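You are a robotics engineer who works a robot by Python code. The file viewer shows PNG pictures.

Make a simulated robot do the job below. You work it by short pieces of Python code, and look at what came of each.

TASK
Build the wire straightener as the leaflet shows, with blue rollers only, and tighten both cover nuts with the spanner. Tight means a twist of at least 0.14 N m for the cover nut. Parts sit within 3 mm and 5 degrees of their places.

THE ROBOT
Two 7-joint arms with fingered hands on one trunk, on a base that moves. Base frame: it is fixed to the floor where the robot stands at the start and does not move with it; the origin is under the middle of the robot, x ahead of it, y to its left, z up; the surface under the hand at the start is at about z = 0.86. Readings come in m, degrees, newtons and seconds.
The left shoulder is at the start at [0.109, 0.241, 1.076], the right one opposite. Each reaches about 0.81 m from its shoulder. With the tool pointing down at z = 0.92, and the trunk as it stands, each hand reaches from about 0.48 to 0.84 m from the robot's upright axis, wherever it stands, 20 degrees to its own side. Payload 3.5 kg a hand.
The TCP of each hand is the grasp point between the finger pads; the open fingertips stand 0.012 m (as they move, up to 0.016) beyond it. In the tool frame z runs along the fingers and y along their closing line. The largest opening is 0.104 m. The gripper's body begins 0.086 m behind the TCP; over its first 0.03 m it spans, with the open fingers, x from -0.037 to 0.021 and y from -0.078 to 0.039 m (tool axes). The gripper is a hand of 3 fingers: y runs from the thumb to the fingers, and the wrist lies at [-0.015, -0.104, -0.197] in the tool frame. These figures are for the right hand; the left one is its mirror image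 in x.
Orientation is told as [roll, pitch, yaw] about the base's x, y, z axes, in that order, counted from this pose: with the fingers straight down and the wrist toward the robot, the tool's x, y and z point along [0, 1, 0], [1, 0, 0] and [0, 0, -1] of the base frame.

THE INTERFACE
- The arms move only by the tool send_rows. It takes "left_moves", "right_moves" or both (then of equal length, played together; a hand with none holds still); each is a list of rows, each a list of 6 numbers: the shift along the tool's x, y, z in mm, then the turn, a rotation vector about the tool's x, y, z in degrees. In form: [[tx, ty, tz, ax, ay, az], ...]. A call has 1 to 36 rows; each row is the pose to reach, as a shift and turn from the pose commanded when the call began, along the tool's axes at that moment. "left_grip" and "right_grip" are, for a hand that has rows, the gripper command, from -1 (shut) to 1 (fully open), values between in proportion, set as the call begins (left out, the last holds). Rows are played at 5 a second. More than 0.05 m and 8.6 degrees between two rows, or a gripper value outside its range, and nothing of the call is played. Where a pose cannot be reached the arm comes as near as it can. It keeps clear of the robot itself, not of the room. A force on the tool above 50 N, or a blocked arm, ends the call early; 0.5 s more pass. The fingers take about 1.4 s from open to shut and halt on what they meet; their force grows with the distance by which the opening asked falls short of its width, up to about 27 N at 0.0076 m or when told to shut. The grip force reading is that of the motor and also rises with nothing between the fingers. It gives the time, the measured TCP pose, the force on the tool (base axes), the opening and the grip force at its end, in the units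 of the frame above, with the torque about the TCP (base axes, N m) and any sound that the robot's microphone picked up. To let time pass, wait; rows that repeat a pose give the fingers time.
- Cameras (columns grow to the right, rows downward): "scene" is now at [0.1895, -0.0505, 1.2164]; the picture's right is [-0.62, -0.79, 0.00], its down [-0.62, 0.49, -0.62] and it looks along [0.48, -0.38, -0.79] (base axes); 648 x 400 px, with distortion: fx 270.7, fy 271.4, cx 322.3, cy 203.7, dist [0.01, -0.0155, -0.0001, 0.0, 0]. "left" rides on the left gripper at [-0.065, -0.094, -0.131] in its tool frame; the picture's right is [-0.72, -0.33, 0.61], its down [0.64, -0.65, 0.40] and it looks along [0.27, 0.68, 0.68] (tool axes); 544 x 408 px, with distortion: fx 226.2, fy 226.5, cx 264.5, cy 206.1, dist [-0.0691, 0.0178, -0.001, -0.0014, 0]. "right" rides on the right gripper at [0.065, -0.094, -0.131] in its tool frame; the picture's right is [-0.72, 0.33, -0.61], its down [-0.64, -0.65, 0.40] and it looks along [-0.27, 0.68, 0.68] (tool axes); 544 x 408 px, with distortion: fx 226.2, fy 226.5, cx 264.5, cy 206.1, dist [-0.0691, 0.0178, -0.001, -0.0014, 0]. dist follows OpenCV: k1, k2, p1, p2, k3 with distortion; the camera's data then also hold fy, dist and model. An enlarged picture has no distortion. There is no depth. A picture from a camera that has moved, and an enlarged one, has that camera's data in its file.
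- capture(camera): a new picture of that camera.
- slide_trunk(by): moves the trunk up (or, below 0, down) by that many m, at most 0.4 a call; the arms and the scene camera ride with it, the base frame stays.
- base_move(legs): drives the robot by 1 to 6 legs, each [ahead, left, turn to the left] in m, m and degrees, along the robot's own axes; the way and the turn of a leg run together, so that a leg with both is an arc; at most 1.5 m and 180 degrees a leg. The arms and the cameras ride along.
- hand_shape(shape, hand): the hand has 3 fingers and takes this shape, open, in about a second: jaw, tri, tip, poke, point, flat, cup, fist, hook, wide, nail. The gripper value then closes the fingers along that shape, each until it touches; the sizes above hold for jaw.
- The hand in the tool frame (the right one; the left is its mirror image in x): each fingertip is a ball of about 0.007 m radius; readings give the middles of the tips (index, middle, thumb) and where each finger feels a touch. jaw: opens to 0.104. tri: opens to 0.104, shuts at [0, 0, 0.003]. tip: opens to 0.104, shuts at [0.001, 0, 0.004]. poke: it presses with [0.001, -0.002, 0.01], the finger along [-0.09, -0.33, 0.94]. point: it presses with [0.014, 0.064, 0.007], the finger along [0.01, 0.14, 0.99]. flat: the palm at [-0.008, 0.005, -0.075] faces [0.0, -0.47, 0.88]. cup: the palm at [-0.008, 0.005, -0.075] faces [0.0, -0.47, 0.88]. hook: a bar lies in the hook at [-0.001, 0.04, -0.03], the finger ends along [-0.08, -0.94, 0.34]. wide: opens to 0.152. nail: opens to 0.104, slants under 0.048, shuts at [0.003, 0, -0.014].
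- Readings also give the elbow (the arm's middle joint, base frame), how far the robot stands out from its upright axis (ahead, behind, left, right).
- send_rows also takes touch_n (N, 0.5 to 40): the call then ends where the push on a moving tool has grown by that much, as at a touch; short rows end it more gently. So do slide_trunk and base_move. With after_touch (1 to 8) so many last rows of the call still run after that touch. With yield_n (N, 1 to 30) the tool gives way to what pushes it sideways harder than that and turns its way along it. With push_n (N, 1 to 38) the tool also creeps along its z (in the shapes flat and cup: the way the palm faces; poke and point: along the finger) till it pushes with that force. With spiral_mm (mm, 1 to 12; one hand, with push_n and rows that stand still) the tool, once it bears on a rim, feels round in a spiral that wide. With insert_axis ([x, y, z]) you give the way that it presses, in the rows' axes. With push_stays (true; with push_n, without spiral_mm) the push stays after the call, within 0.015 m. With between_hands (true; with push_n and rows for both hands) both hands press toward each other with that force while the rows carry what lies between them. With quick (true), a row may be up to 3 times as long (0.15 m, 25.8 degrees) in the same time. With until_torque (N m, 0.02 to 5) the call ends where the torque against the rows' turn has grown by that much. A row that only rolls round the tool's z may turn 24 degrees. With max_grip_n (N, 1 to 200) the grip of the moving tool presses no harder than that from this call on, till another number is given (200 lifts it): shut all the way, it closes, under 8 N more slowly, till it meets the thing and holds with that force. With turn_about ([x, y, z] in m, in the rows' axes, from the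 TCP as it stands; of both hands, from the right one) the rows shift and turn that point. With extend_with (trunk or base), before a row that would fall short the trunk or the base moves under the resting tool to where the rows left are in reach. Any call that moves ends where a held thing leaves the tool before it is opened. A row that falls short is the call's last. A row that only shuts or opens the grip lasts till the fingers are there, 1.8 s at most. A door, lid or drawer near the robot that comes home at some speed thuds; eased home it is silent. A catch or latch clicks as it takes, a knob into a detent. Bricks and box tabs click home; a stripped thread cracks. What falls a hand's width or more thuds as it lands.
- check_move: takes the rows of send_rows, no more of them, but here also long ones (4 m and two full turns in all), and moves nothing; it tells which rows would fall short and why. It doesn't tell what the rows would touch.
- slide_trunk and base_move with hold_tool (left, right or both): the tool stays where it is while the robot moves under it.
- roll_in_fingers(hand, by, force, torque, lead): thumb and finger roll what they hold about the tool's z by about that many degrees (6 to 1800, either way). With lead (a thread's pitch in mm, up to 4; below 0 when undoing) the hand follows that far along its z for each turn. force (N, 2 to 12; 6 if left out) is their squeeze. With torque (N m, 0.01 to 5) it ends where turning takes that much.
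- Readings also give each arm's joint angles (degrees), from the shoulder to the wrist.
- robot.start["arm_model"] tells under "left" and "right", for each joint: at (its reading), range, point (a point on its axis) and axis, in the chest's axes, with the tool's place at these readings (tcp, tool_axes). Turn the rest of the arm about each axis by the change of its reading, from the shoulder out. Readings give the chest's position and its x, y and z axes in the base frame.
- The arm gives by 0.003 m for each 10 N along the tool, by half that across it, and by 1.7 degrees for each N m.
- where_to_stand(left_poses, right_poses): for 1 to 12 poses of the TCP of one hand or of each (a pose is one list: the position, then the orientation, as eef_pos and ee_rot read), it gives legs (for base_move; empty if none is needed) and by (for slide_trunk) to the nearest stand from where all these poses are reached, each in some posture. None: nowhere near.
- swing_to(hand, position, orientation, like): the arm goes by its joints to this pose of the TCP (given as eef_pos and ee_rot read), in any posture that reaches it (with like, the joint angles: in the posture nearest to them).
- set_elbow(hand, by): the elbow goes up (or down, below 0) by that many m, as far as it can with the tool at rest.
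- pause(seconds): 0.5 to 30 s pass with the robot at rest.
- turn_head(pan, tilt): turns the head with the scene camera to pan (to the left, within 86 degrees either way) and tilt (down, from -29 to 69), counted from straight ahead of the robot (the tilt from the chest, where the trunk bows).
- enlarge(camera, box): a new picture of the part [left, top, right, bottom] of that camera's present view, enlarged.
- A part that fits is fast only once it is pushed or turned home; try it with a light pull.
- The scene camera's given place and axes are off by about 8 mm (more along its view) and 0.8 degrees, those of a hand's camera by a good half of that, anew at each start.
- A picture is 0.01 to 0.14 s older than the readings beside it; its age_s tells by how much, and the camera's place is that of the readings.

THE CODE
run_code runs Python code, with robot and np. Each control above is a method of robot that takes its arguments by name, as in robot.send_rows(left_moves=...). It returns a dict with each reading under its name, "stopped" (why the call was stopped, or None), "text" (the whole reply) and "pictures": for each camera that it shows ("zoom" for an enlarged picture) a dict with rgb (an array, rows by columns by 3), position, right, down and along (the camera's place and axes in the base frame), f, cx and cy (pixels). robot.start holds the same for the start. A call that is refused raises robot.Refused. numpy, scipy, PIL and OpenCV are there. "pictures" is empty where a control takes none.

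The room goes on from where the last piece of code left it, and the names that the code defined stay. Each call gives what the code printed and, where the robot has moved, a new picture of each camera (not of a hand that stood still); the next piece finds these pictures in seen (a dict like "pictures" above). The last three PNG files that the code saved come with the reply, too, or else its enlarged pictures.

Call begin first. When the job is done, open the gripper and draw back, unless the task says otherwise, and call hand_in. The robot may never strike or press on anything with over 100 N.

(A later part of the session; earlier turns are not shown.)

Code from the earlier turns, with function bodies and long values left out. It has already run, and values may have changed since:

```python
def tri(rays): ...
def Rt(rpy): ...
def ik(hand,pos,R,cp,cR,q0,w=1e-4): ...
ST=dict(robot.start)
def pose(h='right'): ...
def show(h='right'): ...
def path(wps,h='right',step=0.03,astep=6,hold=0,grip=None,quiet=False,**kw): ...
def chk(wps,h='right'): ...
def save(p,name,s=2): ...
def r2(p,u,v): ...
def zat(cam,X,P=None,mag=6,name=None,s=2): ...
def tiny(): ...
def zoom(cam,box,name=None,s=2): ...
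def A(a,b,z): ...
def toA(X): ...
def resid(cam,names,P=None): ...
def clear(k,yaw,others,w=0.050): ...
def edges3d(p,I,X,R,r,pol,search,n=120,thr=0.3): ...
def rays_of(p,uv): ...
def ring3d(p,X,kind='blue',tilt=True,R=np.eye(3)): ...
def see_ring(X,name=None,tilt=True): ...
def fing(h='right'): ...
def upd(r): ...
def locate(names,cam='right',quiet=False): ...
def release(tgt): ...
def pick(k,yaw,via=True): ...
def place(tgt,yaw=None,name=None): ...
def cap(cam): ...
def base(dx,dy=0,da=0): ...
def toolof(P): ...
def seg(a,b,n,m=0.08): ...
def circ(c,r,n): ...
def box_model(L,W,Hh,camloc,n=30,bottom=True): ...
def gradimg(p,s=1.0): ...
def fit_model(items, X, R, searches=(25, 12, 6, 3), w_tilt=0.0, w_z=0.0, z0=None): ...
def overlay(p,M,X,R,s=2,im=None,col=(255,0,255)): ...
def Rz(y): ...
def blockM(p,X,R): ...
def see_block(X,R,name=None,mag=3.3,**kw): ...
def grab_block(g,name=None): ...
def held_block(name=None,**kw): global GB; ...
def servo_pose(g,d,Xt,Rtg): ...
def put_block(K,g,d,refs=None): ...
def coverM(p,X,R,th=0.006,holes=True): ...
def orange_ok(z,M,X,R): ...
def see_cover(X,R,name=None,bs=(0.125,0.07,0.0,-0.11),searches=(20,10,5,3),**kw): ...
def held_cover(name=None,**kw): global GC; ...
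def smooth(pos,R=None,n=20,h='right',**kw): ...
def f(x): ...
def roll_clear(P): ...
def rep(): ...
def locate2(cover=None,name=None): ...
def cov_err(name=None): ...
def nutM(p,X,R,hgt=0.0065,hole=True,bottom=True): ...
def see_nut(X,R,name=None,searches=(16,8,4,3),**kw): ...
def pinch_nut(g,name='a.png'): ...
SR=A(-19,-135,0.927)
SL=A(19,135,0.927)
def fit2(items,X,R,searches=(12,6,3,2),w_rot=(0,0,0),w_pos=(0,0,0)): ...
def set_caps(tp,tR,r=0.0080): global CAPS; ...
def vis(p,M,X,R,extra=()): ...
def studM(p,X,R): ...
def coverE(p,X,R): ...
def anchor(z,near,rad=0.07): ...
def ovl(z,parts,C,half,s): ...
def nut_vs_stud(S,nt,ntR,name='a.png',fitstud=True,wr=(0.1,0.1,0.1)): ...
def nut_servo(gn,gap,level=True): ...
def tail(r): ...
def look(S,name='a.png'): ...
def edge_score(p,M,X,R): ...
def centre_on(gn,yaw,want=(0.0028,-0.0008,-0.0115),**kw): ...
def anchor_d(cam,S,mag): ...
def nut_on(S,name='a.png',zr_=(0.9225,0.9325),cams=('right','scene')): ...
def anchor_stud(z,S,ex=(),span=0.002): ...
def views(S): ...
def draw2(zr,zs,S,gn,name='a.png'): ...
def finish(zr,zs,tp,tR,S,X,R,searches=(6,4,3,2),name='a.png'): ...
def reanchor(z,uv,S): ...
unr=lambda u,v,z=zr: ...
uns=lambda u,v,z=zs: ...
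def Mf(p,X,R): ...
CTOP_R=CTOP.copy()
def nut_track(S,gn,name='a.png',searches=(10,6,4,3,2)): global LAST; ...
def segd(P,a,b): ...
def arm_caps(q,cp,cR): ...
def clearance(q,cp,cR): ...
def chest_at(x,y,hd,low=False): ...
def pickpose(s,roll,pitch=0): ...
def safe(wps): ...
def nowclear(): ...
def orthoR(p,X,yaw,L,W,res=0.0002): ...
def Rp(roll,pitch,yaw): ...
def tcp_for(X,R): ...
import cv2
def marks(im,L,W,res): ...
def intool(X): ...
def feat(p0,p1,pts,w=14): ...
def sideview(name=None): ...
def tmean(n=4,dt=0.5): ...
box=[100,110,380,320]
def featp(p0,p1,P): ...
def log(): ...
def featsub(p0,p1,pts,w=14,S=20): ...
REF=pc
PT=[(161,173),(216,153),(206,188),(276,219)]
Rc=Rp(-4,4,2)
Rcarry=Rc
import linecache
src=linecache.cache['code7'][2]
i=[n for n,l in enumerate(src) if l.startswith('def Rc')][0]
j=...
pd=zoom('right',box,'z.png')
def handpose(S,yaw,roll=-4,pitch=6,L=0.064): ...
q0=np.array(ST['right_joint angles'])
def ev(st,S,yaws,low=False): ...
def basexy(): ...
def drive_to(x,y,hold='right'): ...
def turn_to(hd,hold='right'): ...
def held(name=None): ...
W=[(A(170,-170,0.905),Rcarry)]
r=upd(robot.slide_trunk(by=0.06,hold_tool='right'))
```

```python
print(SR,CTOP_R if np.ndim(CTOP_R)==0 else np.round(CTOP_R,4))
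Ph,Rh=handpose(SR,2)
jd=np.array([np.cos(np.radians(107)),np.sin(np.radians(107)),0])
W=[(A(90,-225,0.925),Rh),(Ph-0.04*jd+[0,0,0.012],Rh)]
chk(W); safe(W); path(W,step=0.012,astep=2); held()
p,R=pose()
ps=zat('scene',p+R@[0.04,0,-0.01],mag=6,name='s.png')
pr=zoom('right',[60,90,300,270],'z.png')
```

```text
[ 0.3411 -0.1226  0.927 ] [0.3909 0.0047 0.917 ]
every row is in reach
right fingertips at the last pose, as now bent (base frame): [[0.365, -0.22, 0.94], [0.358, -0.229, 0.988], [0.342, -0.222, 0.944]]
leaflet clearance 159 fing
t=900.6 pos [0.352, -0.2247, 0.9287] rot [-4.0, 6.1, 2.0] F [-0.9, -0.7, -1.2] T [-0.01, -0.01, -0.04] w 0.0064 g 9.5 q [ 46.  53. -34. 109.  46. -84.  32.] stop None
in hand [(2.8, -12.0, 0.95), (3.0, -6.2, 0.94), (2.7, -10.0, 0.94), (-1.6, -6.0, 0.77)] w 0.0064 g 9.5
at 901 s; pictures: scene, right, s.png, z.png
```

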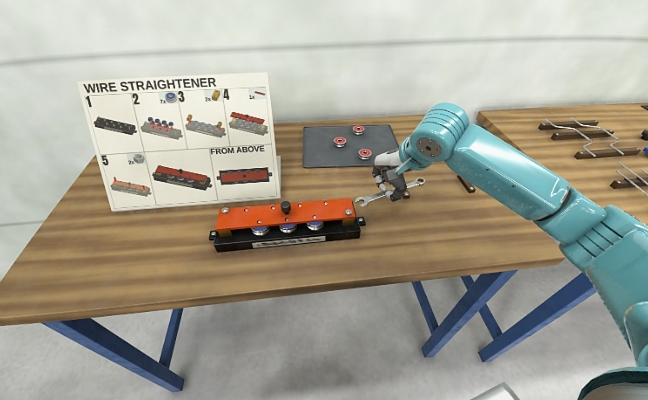

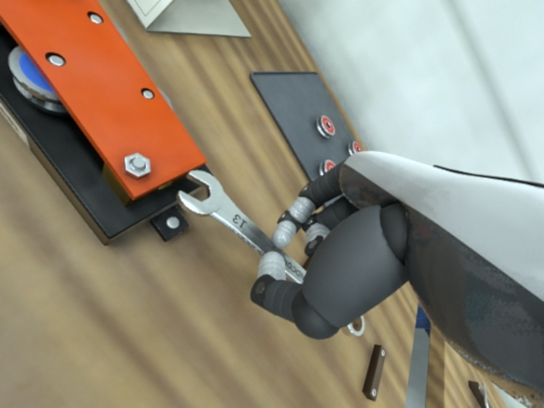

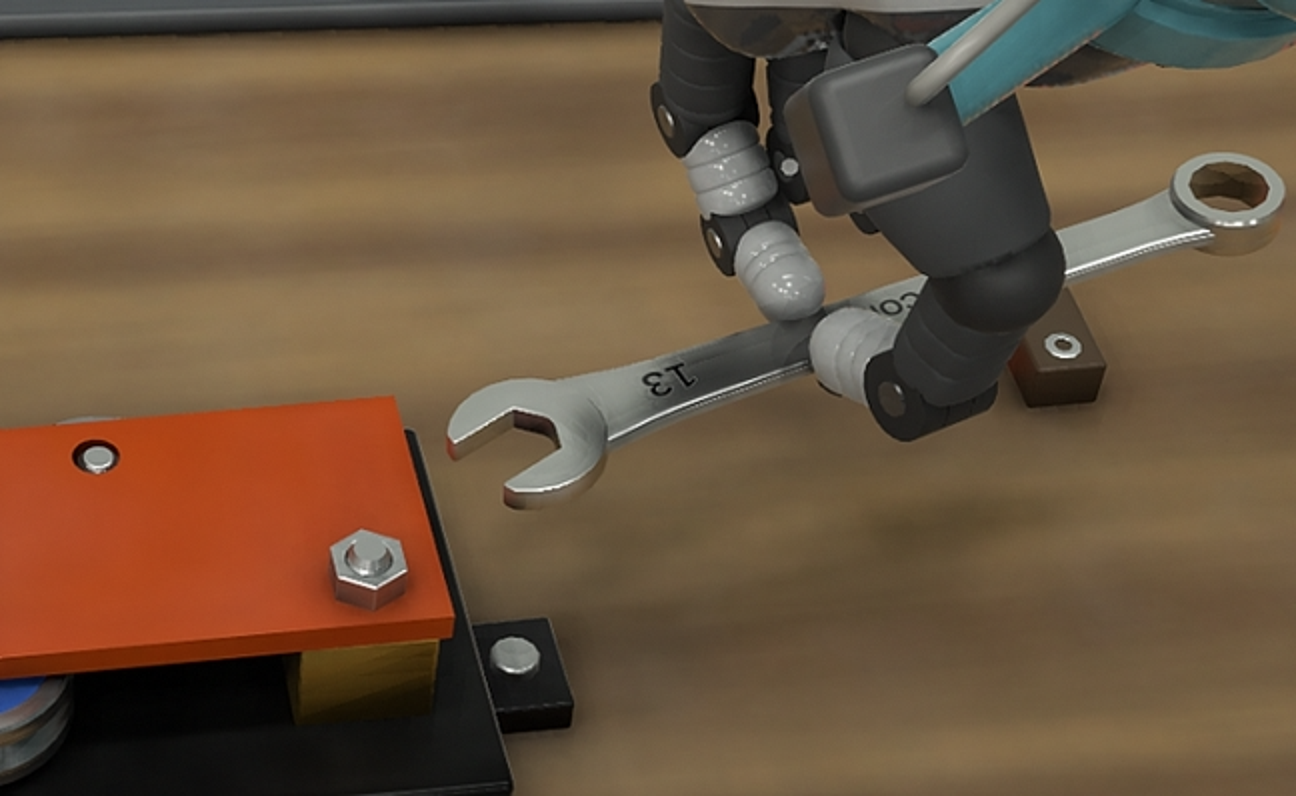

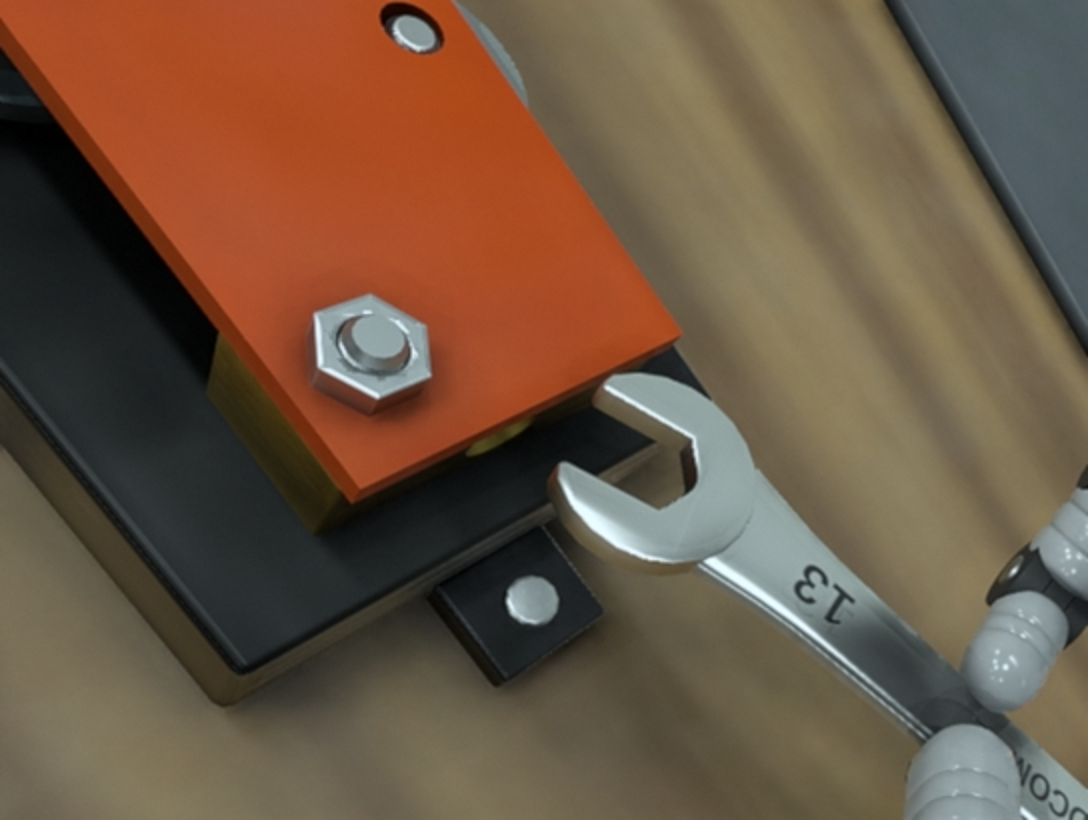

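```python
log()
pts={'ring':((1227,184),None),'jawL':((559,447),(659,511)),'jawR':((514,410),(692,438)),'tipL':((506,483),(565,462)),'tipR':((455,442),(607,385)),'3':((655,384),(812,584)),'stud':((369,550),(378,339))}
TP={}
for k,(a,b) in pts.items():
    if b is None: continue
    X,e=tri([r2(ps,*a),r2(pr,*b)]); TP[k]=X; print(k,np.round(X,4),np.round(intool(X)*1e3,1),np.round(e[0]*1e3,1))
pA=zoom('right',box,None)
upd(robot.pause(seconds=2)); log()
pB=zoom('right',box,None); print(featsub(pA,pB,[(164,161),(219,147),(209,178),(275,213)]))
save(np.hstack([x['rgb'][100:400,130:480] for x in (REF,pA,pB)]),'z.png',1.5)
```

```text
t 900.6 z 0.9287 w 0.0064 g 9.5 cc 22.1 tipz -12.7 -15.9 touch [(5.6, -10.4), (-8.1, -8.1)] F [-0.04, -0.02, -0.73]
jawL [ 0.3449 -0.1622  0.9364] [ 62.1  -5.7 -11.5] 0.1
jawR [ 0.3574 -0.1589  0.936 ] [ 64.9   6.8 -12.6] 0.2
tipL [ 0.3409 -0.1493  0.9358] [ 75.1  -9.2 -11.4] 0.2
tipR [ 0.3548 -0.1457  0.9345] [ 78.2   4.9 -11.8] 0.2
3 [ 0.352  -0.1853  0.9385] [ 38.6   0.4 -12.6] 0.0
stud [ 0.3404 -0.1225  0.9279] [102.4  -7.8  -5.5] 0.1
t 902.6 z 0.929 w 0.0064 g 9.0 cc 22.1 tipz -12.7 -15.9 touch [(5.2, -10.4), (-8.4, -7.4)] F [0.08, -0.01, -0.75]
[(-0.0, 0.0, 1.0), (-0.0, 0.0, 1.0), (-0.0, -0.0, 1.0), (-0.0, -0.0, 1.0)]
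at 903 s; pictures: scene, z.png
```

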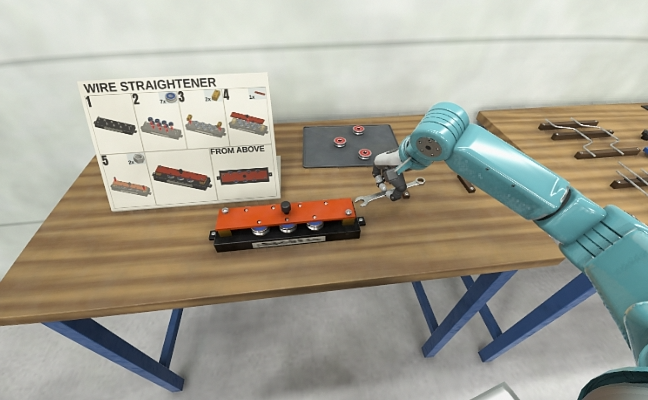

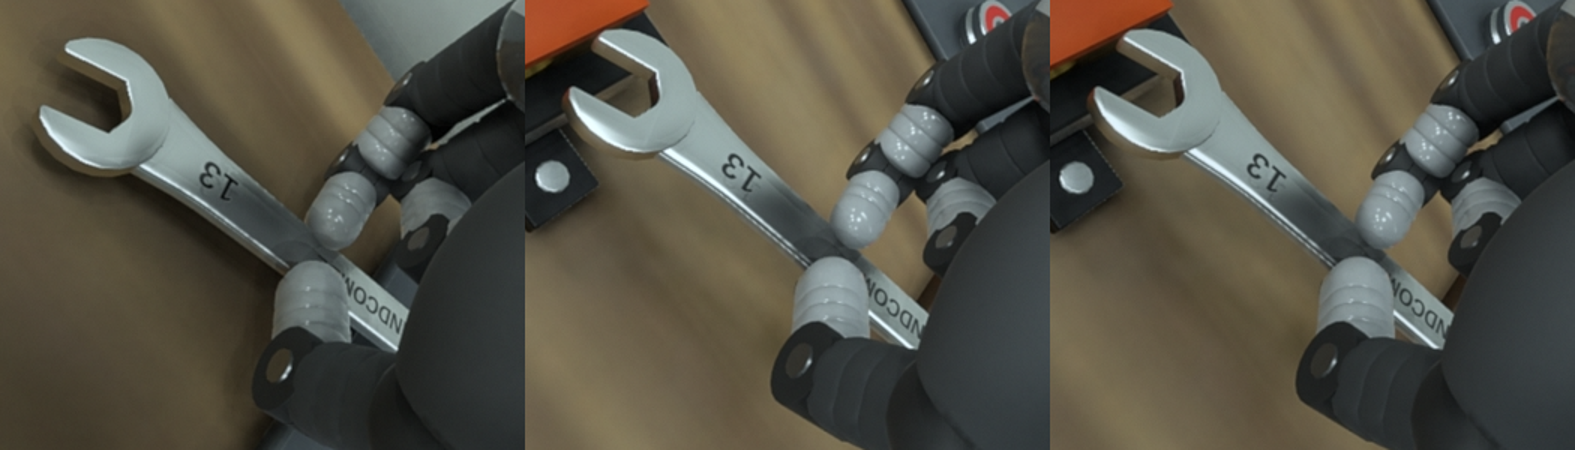

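```python
REF=pB; PT=[(164,161),(219,147),(209,178),(275,213)]
for k,(a,b) in {'farcorner':((394,397),(681,332)),'nearcorner':((453,618),(358,488)),'nutF':((362,529),(370,294)),'nutN':((374,590),(377,398))}.items():
    X,e=tri([r2(ps,*a),r2(pr,*b)]); print(k,np.round(X,4),np.round(e[0]*1e3,1))
def grid(im,L,W,res,step=0.005):
    im=im.copy(); H,Wd=im.shape[:2]
    for x in np.arange(-int(L/2/step),int(L/2/step)+1)*step:
        c=int(round((x+L/2)/res-0.5)); cv2.line(im,(c,0),(c,8),(255,255,0),1); cv2.putText(im,'%d'%round(x*1e3),(c-8,20),0,0.35,(255,255,0),1)
        for y in np.arange(-int(W/2/step),int(W/2/step)+1)*step:
            cv2.circle(im,(c,int(round((W/2-y)/res-0.5))),1,(0,255,255),-1)
    return im
def hexline(im,L,W,res,yaw=0,c=(0,0),col=(0,255,0)):
    pts=[(int(round((L/2+c[0]+0.0075*np.cos(np.radians(yaw+60*k)))/res*8-4)),int(round((W/2-c[1]-0.0075*np.sin(np.radians(yaw+60*k)))/res*8-4))) for k in range(6)]
    cv2.polylines(im,[np.array(pts,np.int32)],True,col,1,cv2.LINE_AA,3); return im
NS=TP['stud'].copy(); NS[2]-=0.0017
L_,W_,res=0.05,0.04,0.0001
ims=[hexline(grid(orthoR(P_,NS,107,L_,W_,res),L_,W_,res),L_,W_,res) for P_ in (pr,ps)]
JC=(TP['jawL']+TP['jawR'])/2+0.00375*jd
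ims2=[hexline(grid(orthoR(P_,JC,107,L_,W_,res),L_,W_,res),L_,W_,res) for P_ in (pr,ps)]
save(np.vstack([np.hstack(ims),np.hstack(ims2)]),'o.png',1.3)
```

```text
farcorner [ 0.382  -0.1468  0.9206] 0.1
nearcorner [ 0.3272 -0.1338  0.919 ] 0.2
nutF [ 0.3396 -0.1199  0.9359] 0.4
nutN [ 0.3412 -0.1253  0.9145] 0.7
at 903 s; pictures: o.png
```

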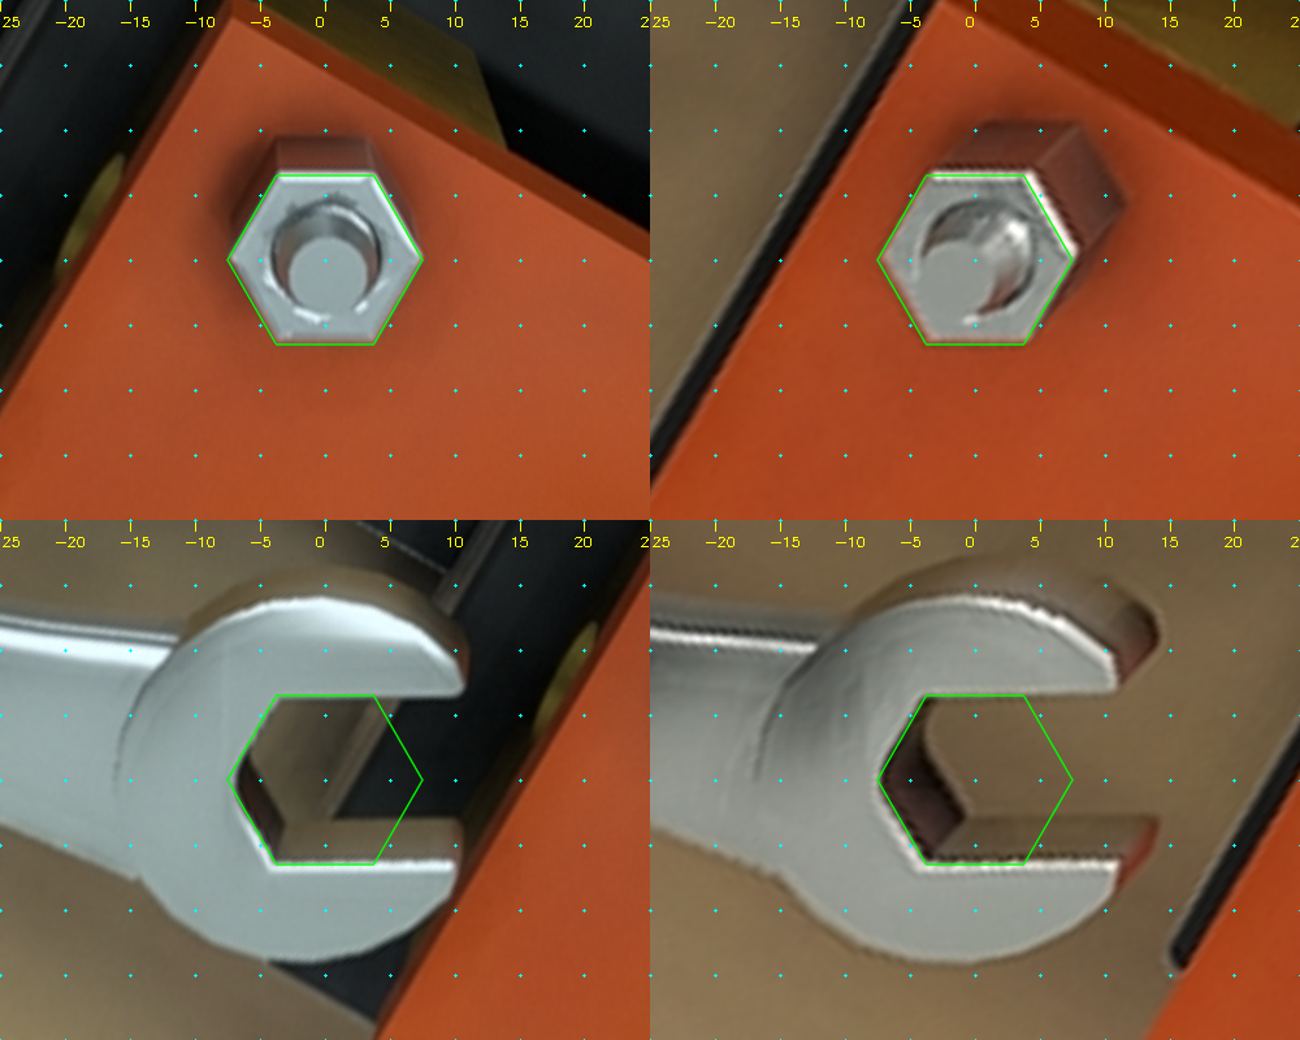

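```python
JT=intool(JC); print(np.round(JT*1e3,1))
def dirv(a): return np.array([np.cos(np.radians(a)),np.sin(np.radians(a)),0])
def jawpose(X,yaw,roll,pitch):
    R=Rp(roll,pitch,yaw); return np.array(X)-R@JT,R
def view(N,ang,z=None,L_=0.06,W_=0.04,res=0.0001,name='o.png',hexes=((0,0),)):
    N=np.array(N,float)
    pr=zat('right',N,mag=3.2); ps=zat('scene',N,mag=6)
    C=N.copy()
    if z is not None: C[2]=z
    ims=[]
    for P_ in (pr,ps):
        im=grid(orthoR(P_,C,ang,L_,W_,res),L_,W_,res)
        for c in hexes: hexline(im,L_,W_,res,c=c)
        ims.append(im)
    save(np.hstack(ims),name,1.1); return pr,ps
YW=4.0; RO=-0.5; PI=4.5
NR=np.array([NS[0],NS[1],0.9266])
T=jawpose(NR-0.022*jd+[0,0,0.002],YW,RO,PI)
path([T],step=0.004,astep=1,touch_n=2,hold=2); held(); log()
pr,ps=view(NR-0.01*jd,107,z=0.9286,hexes=((-0.012,0),))
save(ps,'s.png',2); save(pr,'z.png',2)
```

```text
[ 67.   -0.6 -11.8]
t=904.2 pos [0.3536, -0.2106, 0.9167] rot [-0.8, 4.3, 3.9] F [0.4, 0.6, -0.2] T [0.0, 0.0, 0.02] w 0.0063 g 5.0 q [ 43.  53. -33. 110.  46. -80.  32.] stop None
in hand [(-1.0, 8.1, 0.9), (-3.4, 8.4, 0.92), (-2.2, 6.2, 0.96), (-0.6, 4.1, 0.88)] w 0.0063 g 5.0
t 904.2 z 0.9167 w 0.0063 g 5.0 cc 22.2 tipz -13.0 -15.4 touch [(6.6, -8.7), (-7.6, -9.2)] F [0.48, 0.42, -0.58]
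at 904 s; pictures: scene, right, o.png, s.png, z.png
```

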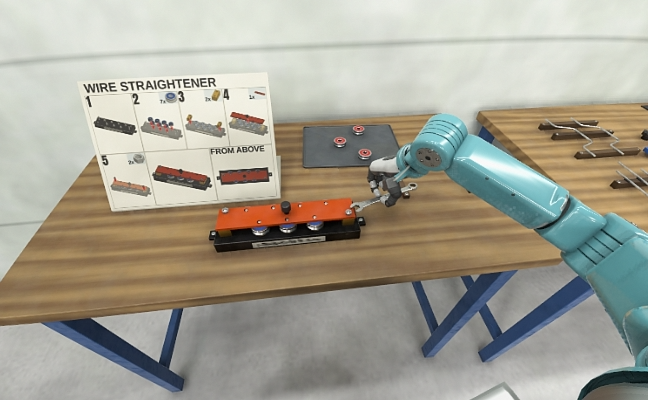

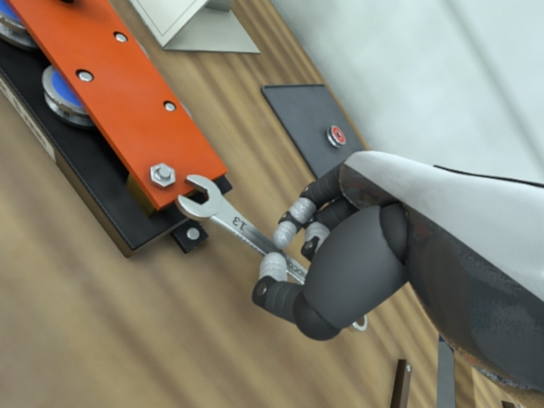

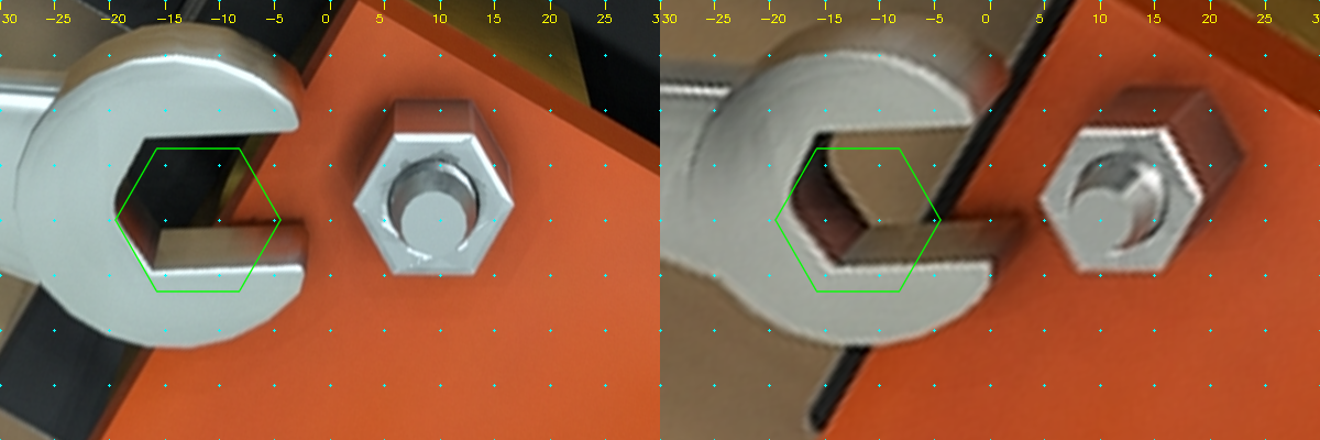

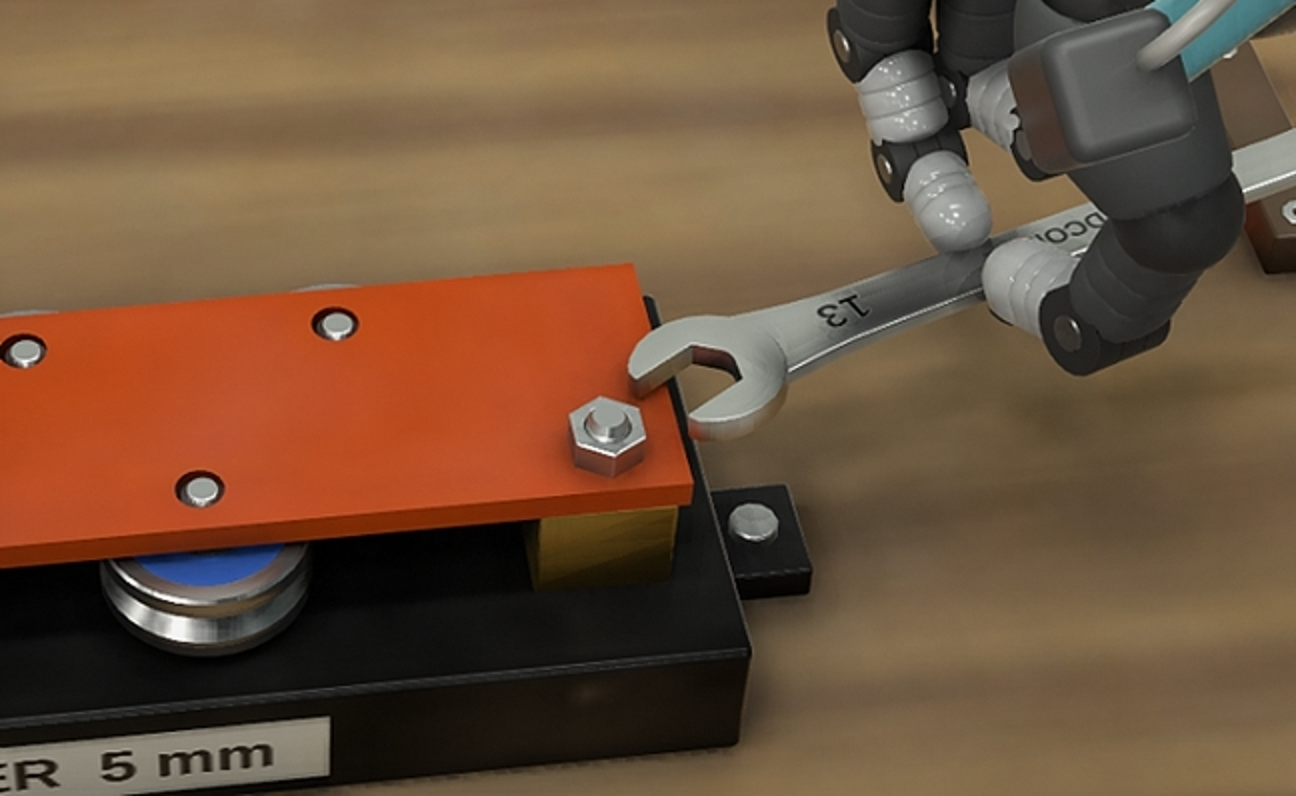

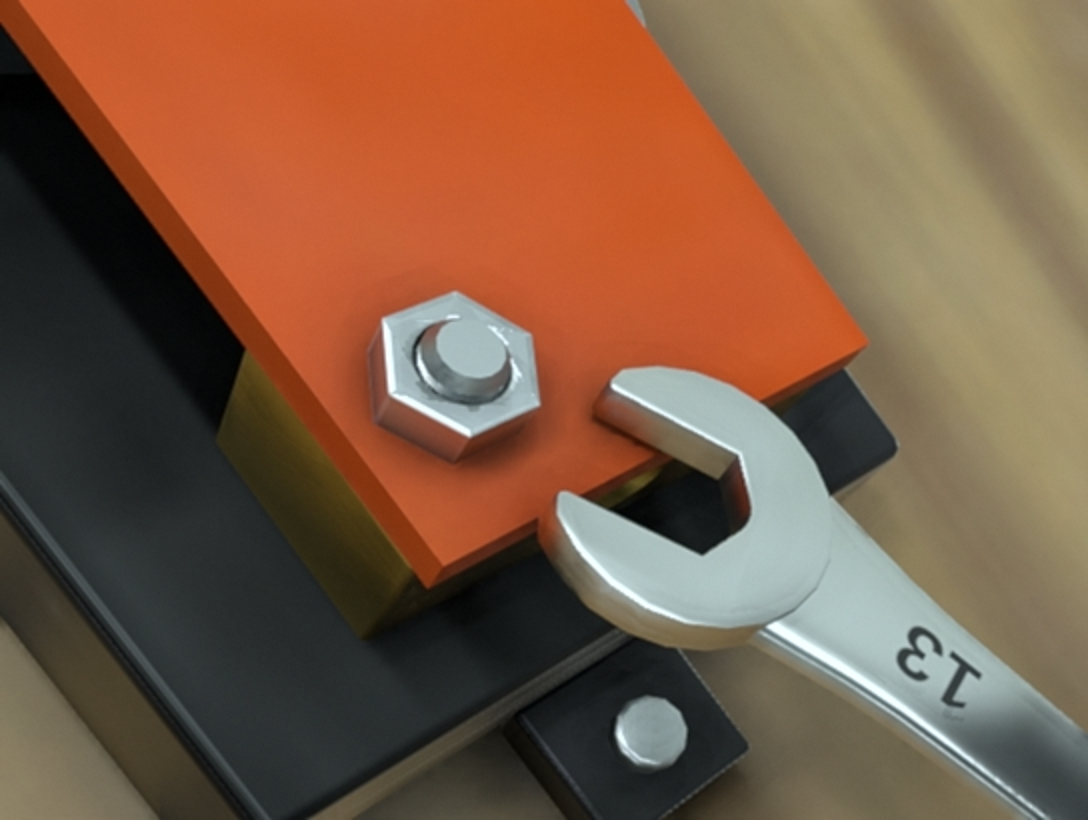

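```python
for i in range(4):
    upd(robot.pause(seconds=1)); log(); held()
print(ST['text'][-600:])
pr,ps=view(NR-0.01*jd,107,z=0.9262,hexes=((-0.012,0),(0.01,0)))
```

```text
t 905.2 z 0.9168 w 0.0063 g 5.5 cc 22.2 tipz -13.0 -15.4 touch [(6.5, -9.5), (-7.6, -9.0)] F [-0.02, 0.13, -0.69]
in hand [(-1.1, 8.2, 0.9), (-2.9, 8.5, 0.91), (-2.3, 6.2, 0.96), (-0.7, 4.1, 0.89)] w 0.0063 g 5.5
t 906.2 z 0.9168 w 0.0063 g 5.3 cc 22.2 tipz -13.0 -15.4 touch [(6.0, -8.8), (-8.2, -8.9)] F [-0.07, 0.04, -0.61]
in hand [(-1.0, 8.1, 0.9), (-3.4, 8.5, 0.91), (-2.3, 6.2, 0.96), (-0.7, 4.1, 0.88)] w 0.0063 g 5.3
t 907.3 z 0.9168 w 0.0074 g 4.7 cc 23.1 tipz -13.3 -15.4 touch [(5.6, -9.4), (-8.1, -8.8)] F [-0.02, -0.04, -0.5]
in hand [(-3.2, 11.0, 0.9), (-5.0, 8.1, 0.95), (-4.2, 8.1, 0.97), (-1.0, 4.8, 0.94)] w 0.0074 g 4.7
t 908.3 z 0.9168 w 0.0074 g 5.1 cc 23.1 tipz -13.3 -15.4 touch [(5.0, -8.4), (-8.1, -9.9)] F [0.13, 0.02, -0.76]
in hand [(-3.2, 11.0, 0.9), (-5.0, 8.1, 0.95), (-4.2, 8.1, 0.97), (-1.0, 4.8, 0.94)] w 0.0074 g 5.1
gripper_force: 5.1
right_shape: nail
right_fingertips: [[0.0032, 0.0099, -0.0133], [-0.0085, -0.004, -0.0546], [0.0029, -0.0132, -0.0154]]
right_touch: [[0.0024, 0.005, -0.0084], -, [0.004, -0.0081, -0.0099]]
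right_joint angles: [42.7, 53.2, -32.6, 109.8, 46.0, -79.6, 32.0]
right_elbow: [0.0339, -0.3756, 1.052]
trunk travel left (down, up): [-0.296, 0.458]
robot x, y, heading: [-0.1649, 0.0983, 0.0]
stands out: [0.574, 0.24, 0.599, 0.55]
chest position: [-0.1182, 0.1006, 1.1998]
chest axes: [[0.9912, 0.0036, -0.1322], [-0.0036, 1.0, 0.0], [0.1322, 0.0004, 0.9912]]
head pan, tilt: [-19.9, 45.0]
at 908 s; pictures: scene, o.png
```

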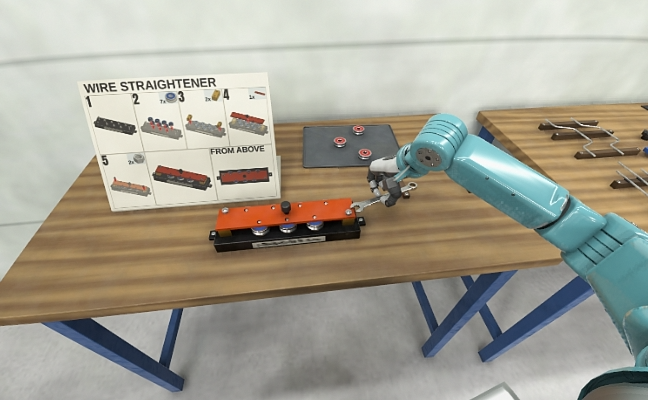

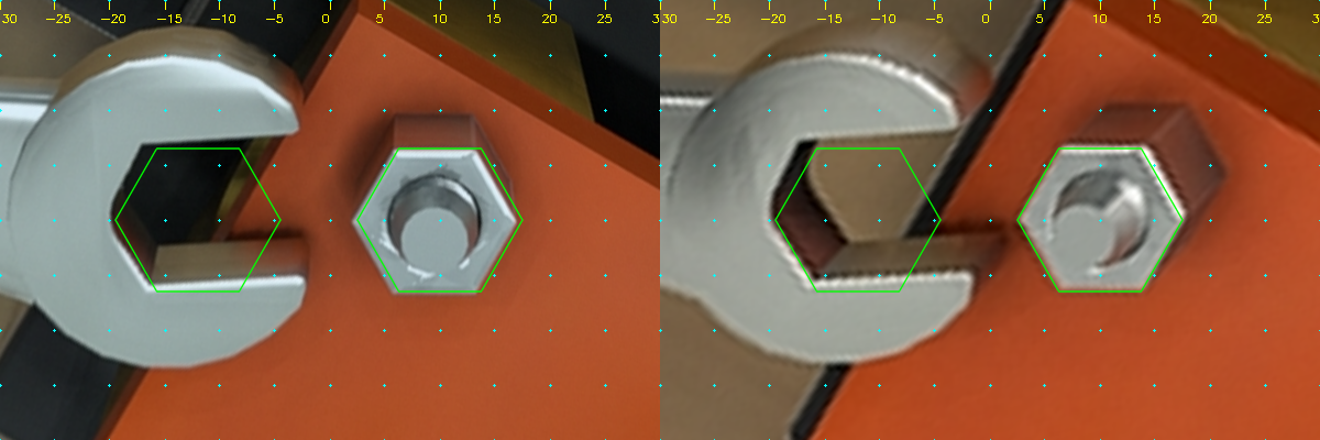

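```python
REF=zoom('right',box,None); PT=[(161,172),(214,155),(205,186),(274,218)]
nl=dirv(107+90)
J=NR-0.0222*jd+0.0009*nl; J[2]=0.926
JT=intool(J); print(np.round(JT*1e3,1))
YW=2.6
NRj=np.array([NR[0],NR[1],0.9262])
T=jawpose(NRj-0.0105*jd,YW,RO,PI)
path([jawpose(NRj-0.018*jd,YW,RO,PI),T],step=0.0015,astep=0.5,touch_n=2,hold=3); held(); log()
pr,ps=view(NR-0.01*jd,107,z=0.9262,hexes=((0.01,0),))
```

```text
[ 66.9  -3.6 -10. ]
t=910.6 pos [0.35, -0.2025, 0.9173] rot [-0.2, 4.6, 2.8] F [0.7, 0.4, -1.3] T [-0.04, 0.04, -0.01] w 0.0072 g 5.0 q [ 42.  52. -33. 111.  45. -81.  34.] stop stopped in row 9 (right hand): the force on the tool changed by as much as was asked; the commanded pose now lies on the row's line, as far along as the tool got
in hand [(3.4, -3.2, 0.8), (2.9, -3.0, 0.97), (2.4, -3.0, 0.98), (1.1, -1.9, 0.98)] w 0.0072 g 5.0
t 910.6 z 0.9173 w 0.0072 g 5.0 cc 23.0 tipz -14.0 -15.4 touch [(4.4, -9.1), (-7.8, -8.6)] F [0.13, 0.02, -0.76]
at 911 s; pictures: scene, right, o.png
```

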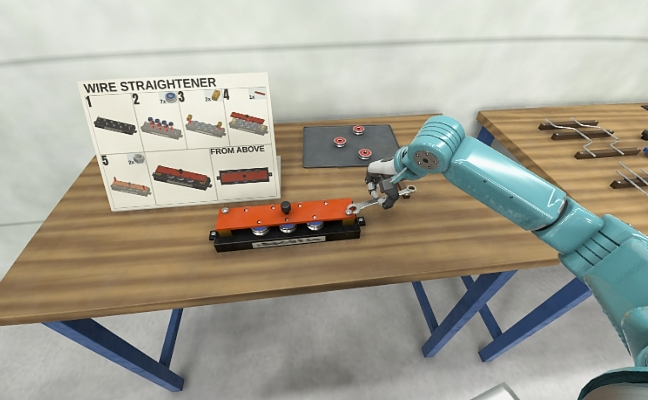

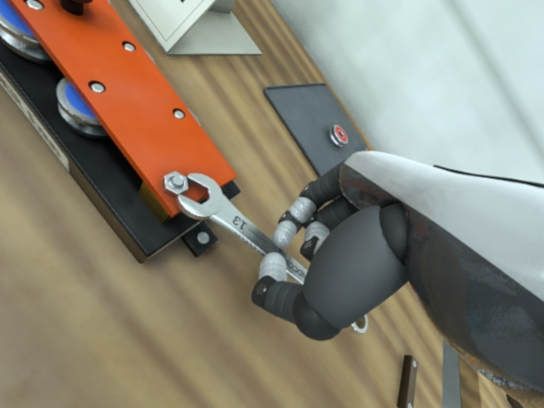

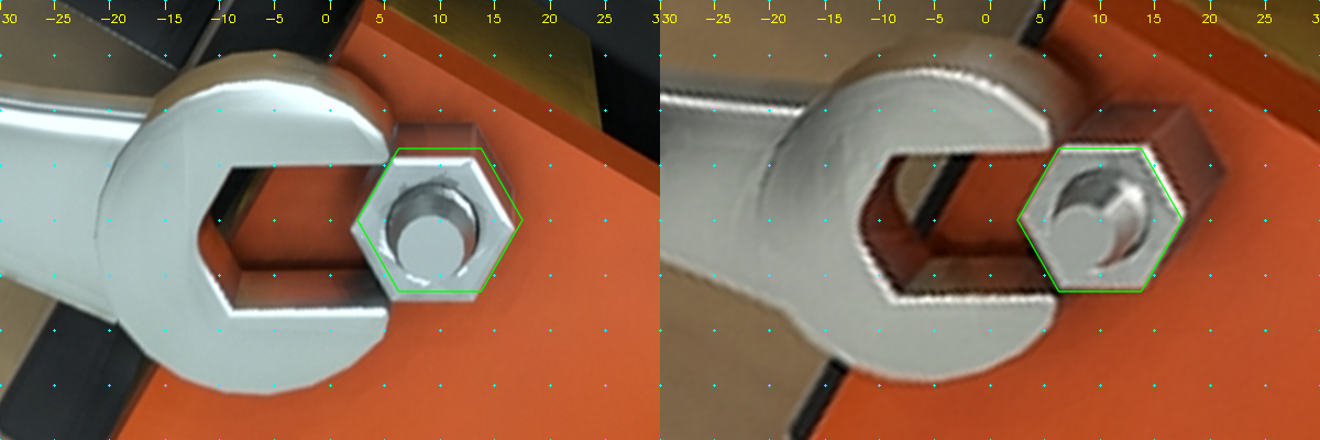

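```python
def cmd_shift(dw,n=4,hold=3,**kw):
    p,R=pose(); dt=R.T@np.array(dw)*1e3
    rows=[list(dt*(k+1)/n)+[0,0,0] for k in range(n)]; rows+= [rows[-1]]*hold
    r=upd(robot.send_rows(right_moves=[[float(x) for x in w] for w in rows],**kw)); show(); return r
cmd_shift(0.0006*nl,n=1,hold=0)
cmd_shift(0.006*jd,n=6,touch_n=3); held(); log()
pr,ps=view(NR-0.005*jd,107,z=0.9262,hexes=((0.005,0),))
```

```text
t=911.0 pos [0.3499, -0.2029, 0.9172] rot [-0.2, 4.6, 2.8] F [0.1, 0.6, -1.4] T [0.0, 0.0, 0.0] w 0.0072 g 4.6 q [ 42.  52. -33. 111.  45. -81.  34.] stop None
t=912.2 pos [0.3496, -0.2025, 0.9174] rot [-0.1, 4.6, 2.8] F [0.9, -0.1, -0.7] T [0.0, 0.02, -0.01] w 0.0073 g 4.9 q [ 42.  53. -33. 111.  45. -81.  34.] stop stopped in row 4 (right hand): the force on the tool changed by as much as was asked; the commanded pose now lies on the row's line, as far along as the tool got
in hand [(4.3, -2.1, 0.81), (3.6, -1.7, 0.96), (3.2, -2.2, 0.98), (1.8, -1.1, 0.98)] w 0.0073 g 4.9
t 912.2 z 0.9174 w 0.0073 g 4.9 cc 23.2 tipz -12.9 -15.4 touch [(5.0, -10.1), (-8.9, -9.5)] F [0.13, 0.02, -0.76]
at 912 s; pictures: scene, o.png
```

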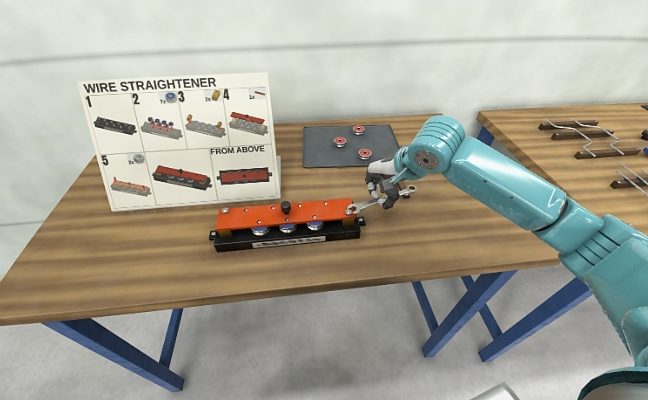

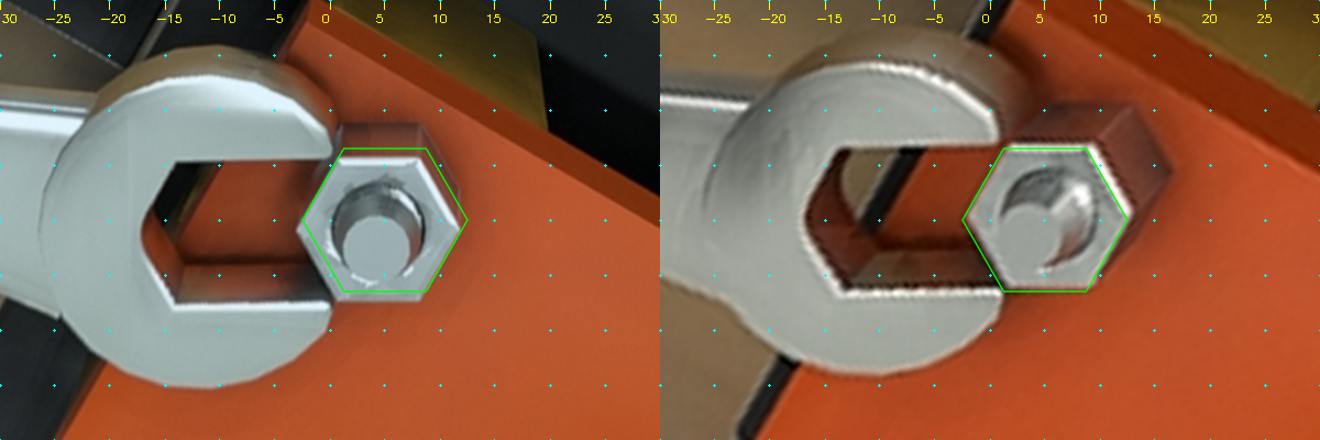

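```python
r=upd(robot.pause(seconds=1.5)); log()
Xq=NR-0.006*jd
pr=zat('right',Xq,mag=7,name='z.png'); ps=zat('scene',Xq,mag=12,name='s.png')
ims=[grid(orthoR(P_,np.array([Xq[0],Xq[1],0.926]),107,0.03,0.03,0.00005),0.03,0.03,0.00005,step=0.001*5) for P_ in (pr,ps)]
save(np.hstack(ims),'o.png',1.1)
```

```text
t 913.7 z 0.9164 w 0.0072 g 8.0 cc 23.2 tipz -12.9 -15.4 touch [(5.3, -10.0), (-8.1, -9.4)] F [-0.04, -1.98, -0.84]
at 914 s; pictures: scene, z.png, s.png, o.png
```

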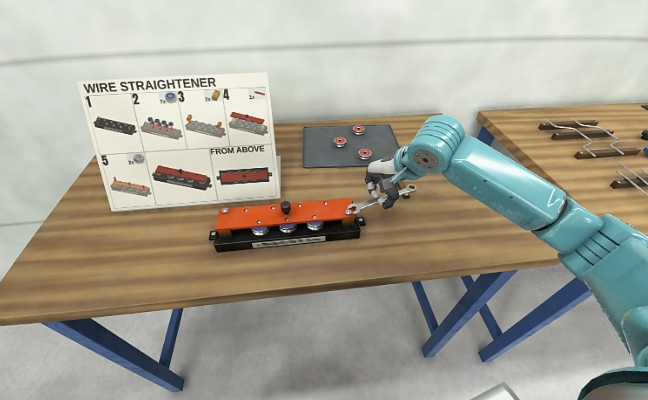

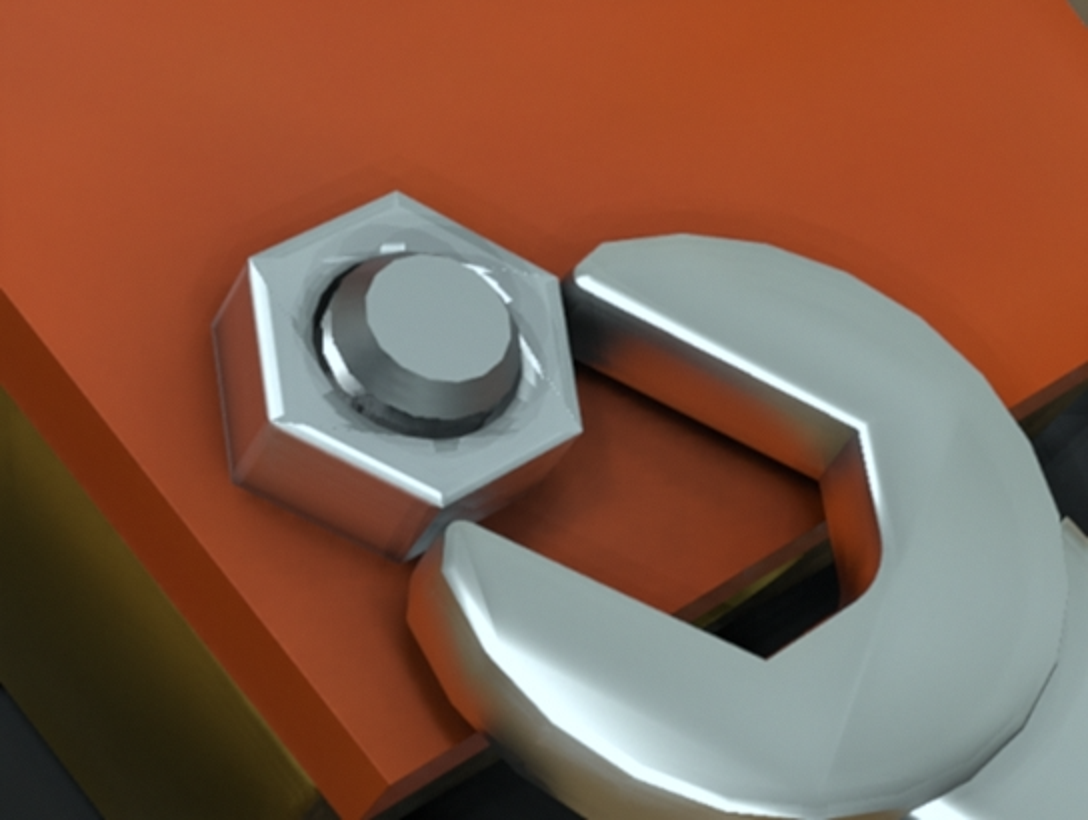

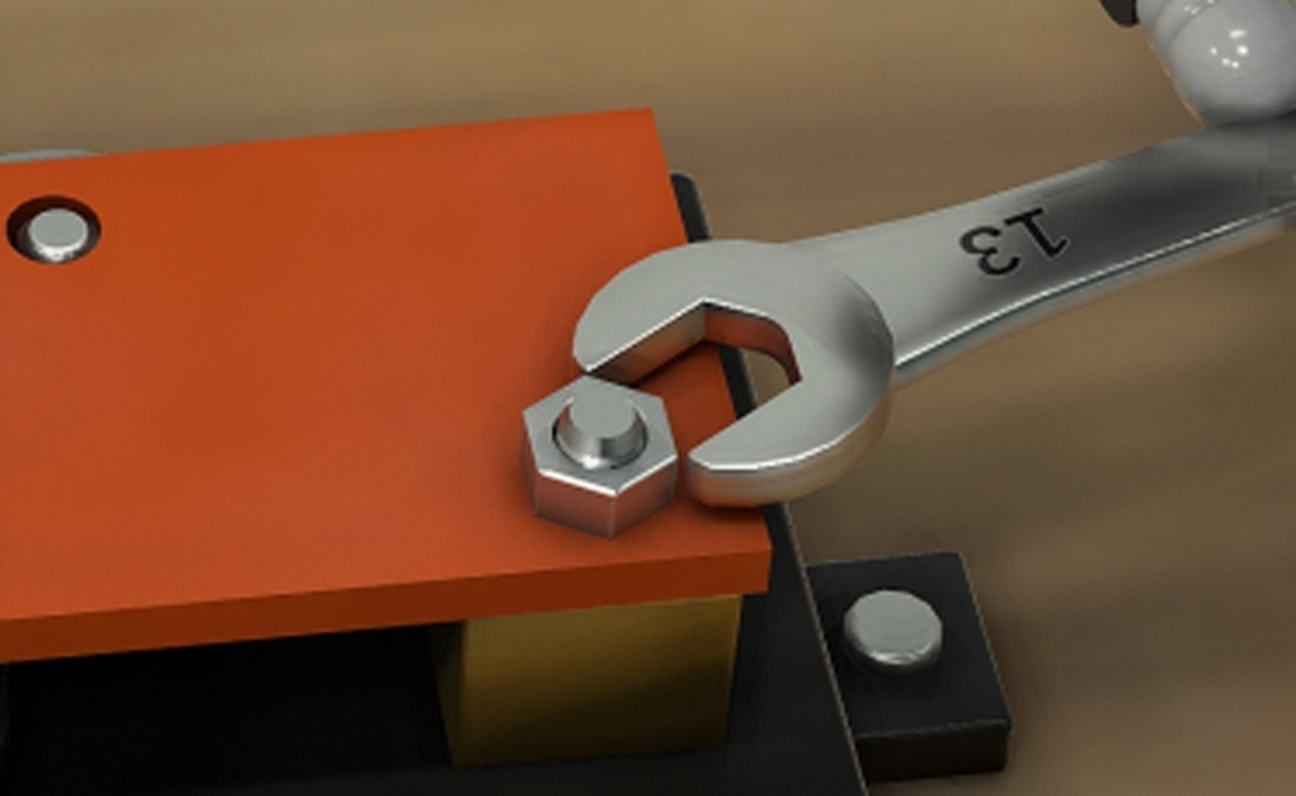

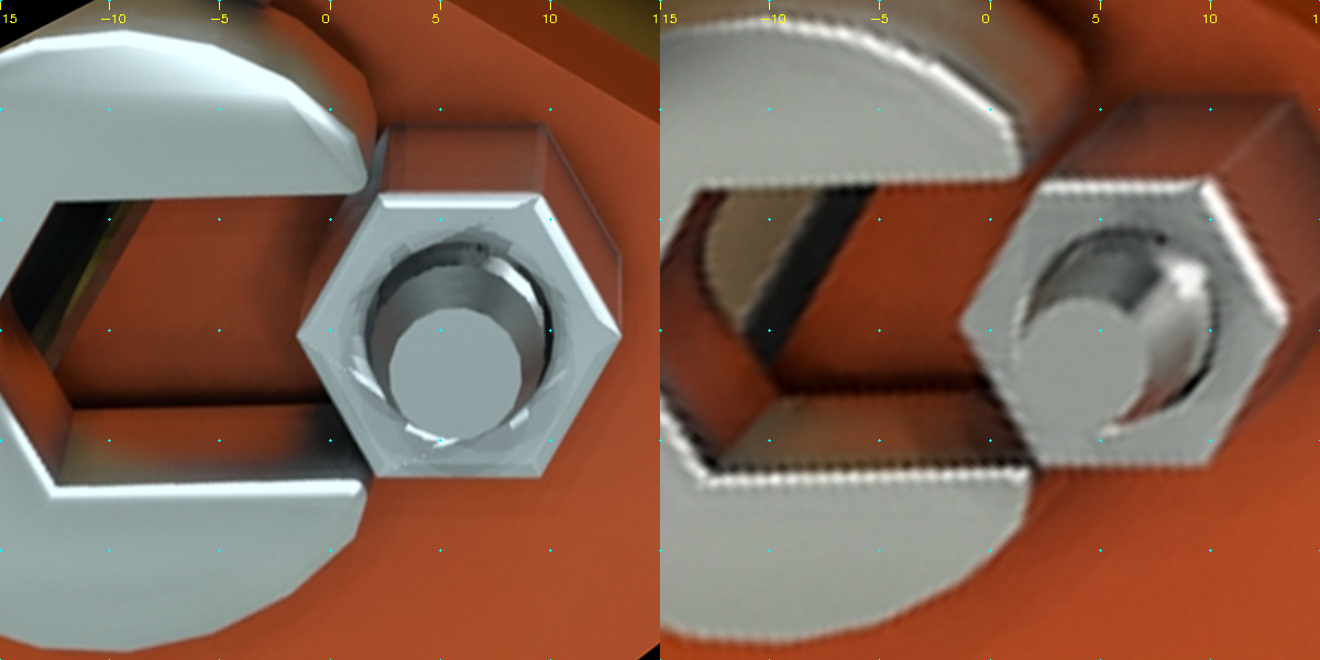

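```python
def close_view(N,ang,name='o.png',z=0.926):
    Xq=np.array(N)-0.006*dirv(ang)
    pr=zat('right',Xq,mag=5); ps=zat('scene',Xq,mag=10)
    ims=[grid(orthoR(P_,np.array([Xq[0],Xq[1],z]),ang,0.04,0.034,0.000066),0.04,0.034,0.000066) for P_ in (pr,ps)]
    save(np.hstack(ims),name,1.1); return pr,ps
cmd_shift(-0.0035*jd,n=2,hold=1)
cmd_shift(0.0012*nl,n=2,hold=4); log()
close_view(NR,107);
```

```text
t=914.6 pos [0.3513, -0.2046, 0.9168] rot [-0.2, 4.6, 2.8] F [-0.3, 0.6, -0.5] T [-0.04, -0.01, 0.01] w 0.0065 g 4.7 q [ 42.  53. -32. 111.  46. -80.  34.] stop None
t=915.9 pos [0.3488, -0.2067, 0.9166] rot [-0.2, 4.6, 2.8] F [0.1, 1.1, -2.1] T [0.0, 0.0, -0.01] w 0.0065 g 4.5 q [ 42.  53. -32. 111.  46. -80.  34.] stop None
t 915.9 z 0.9166 w 0.0065 g 4.5 cc 23.3 tipz -12.4 -15.4 touch [(5.0, -8.7), (-8.0, -9.0)] F [-0.12, 0.34, -0.7]
at 916 s; pictures: scene, right, o.png
```

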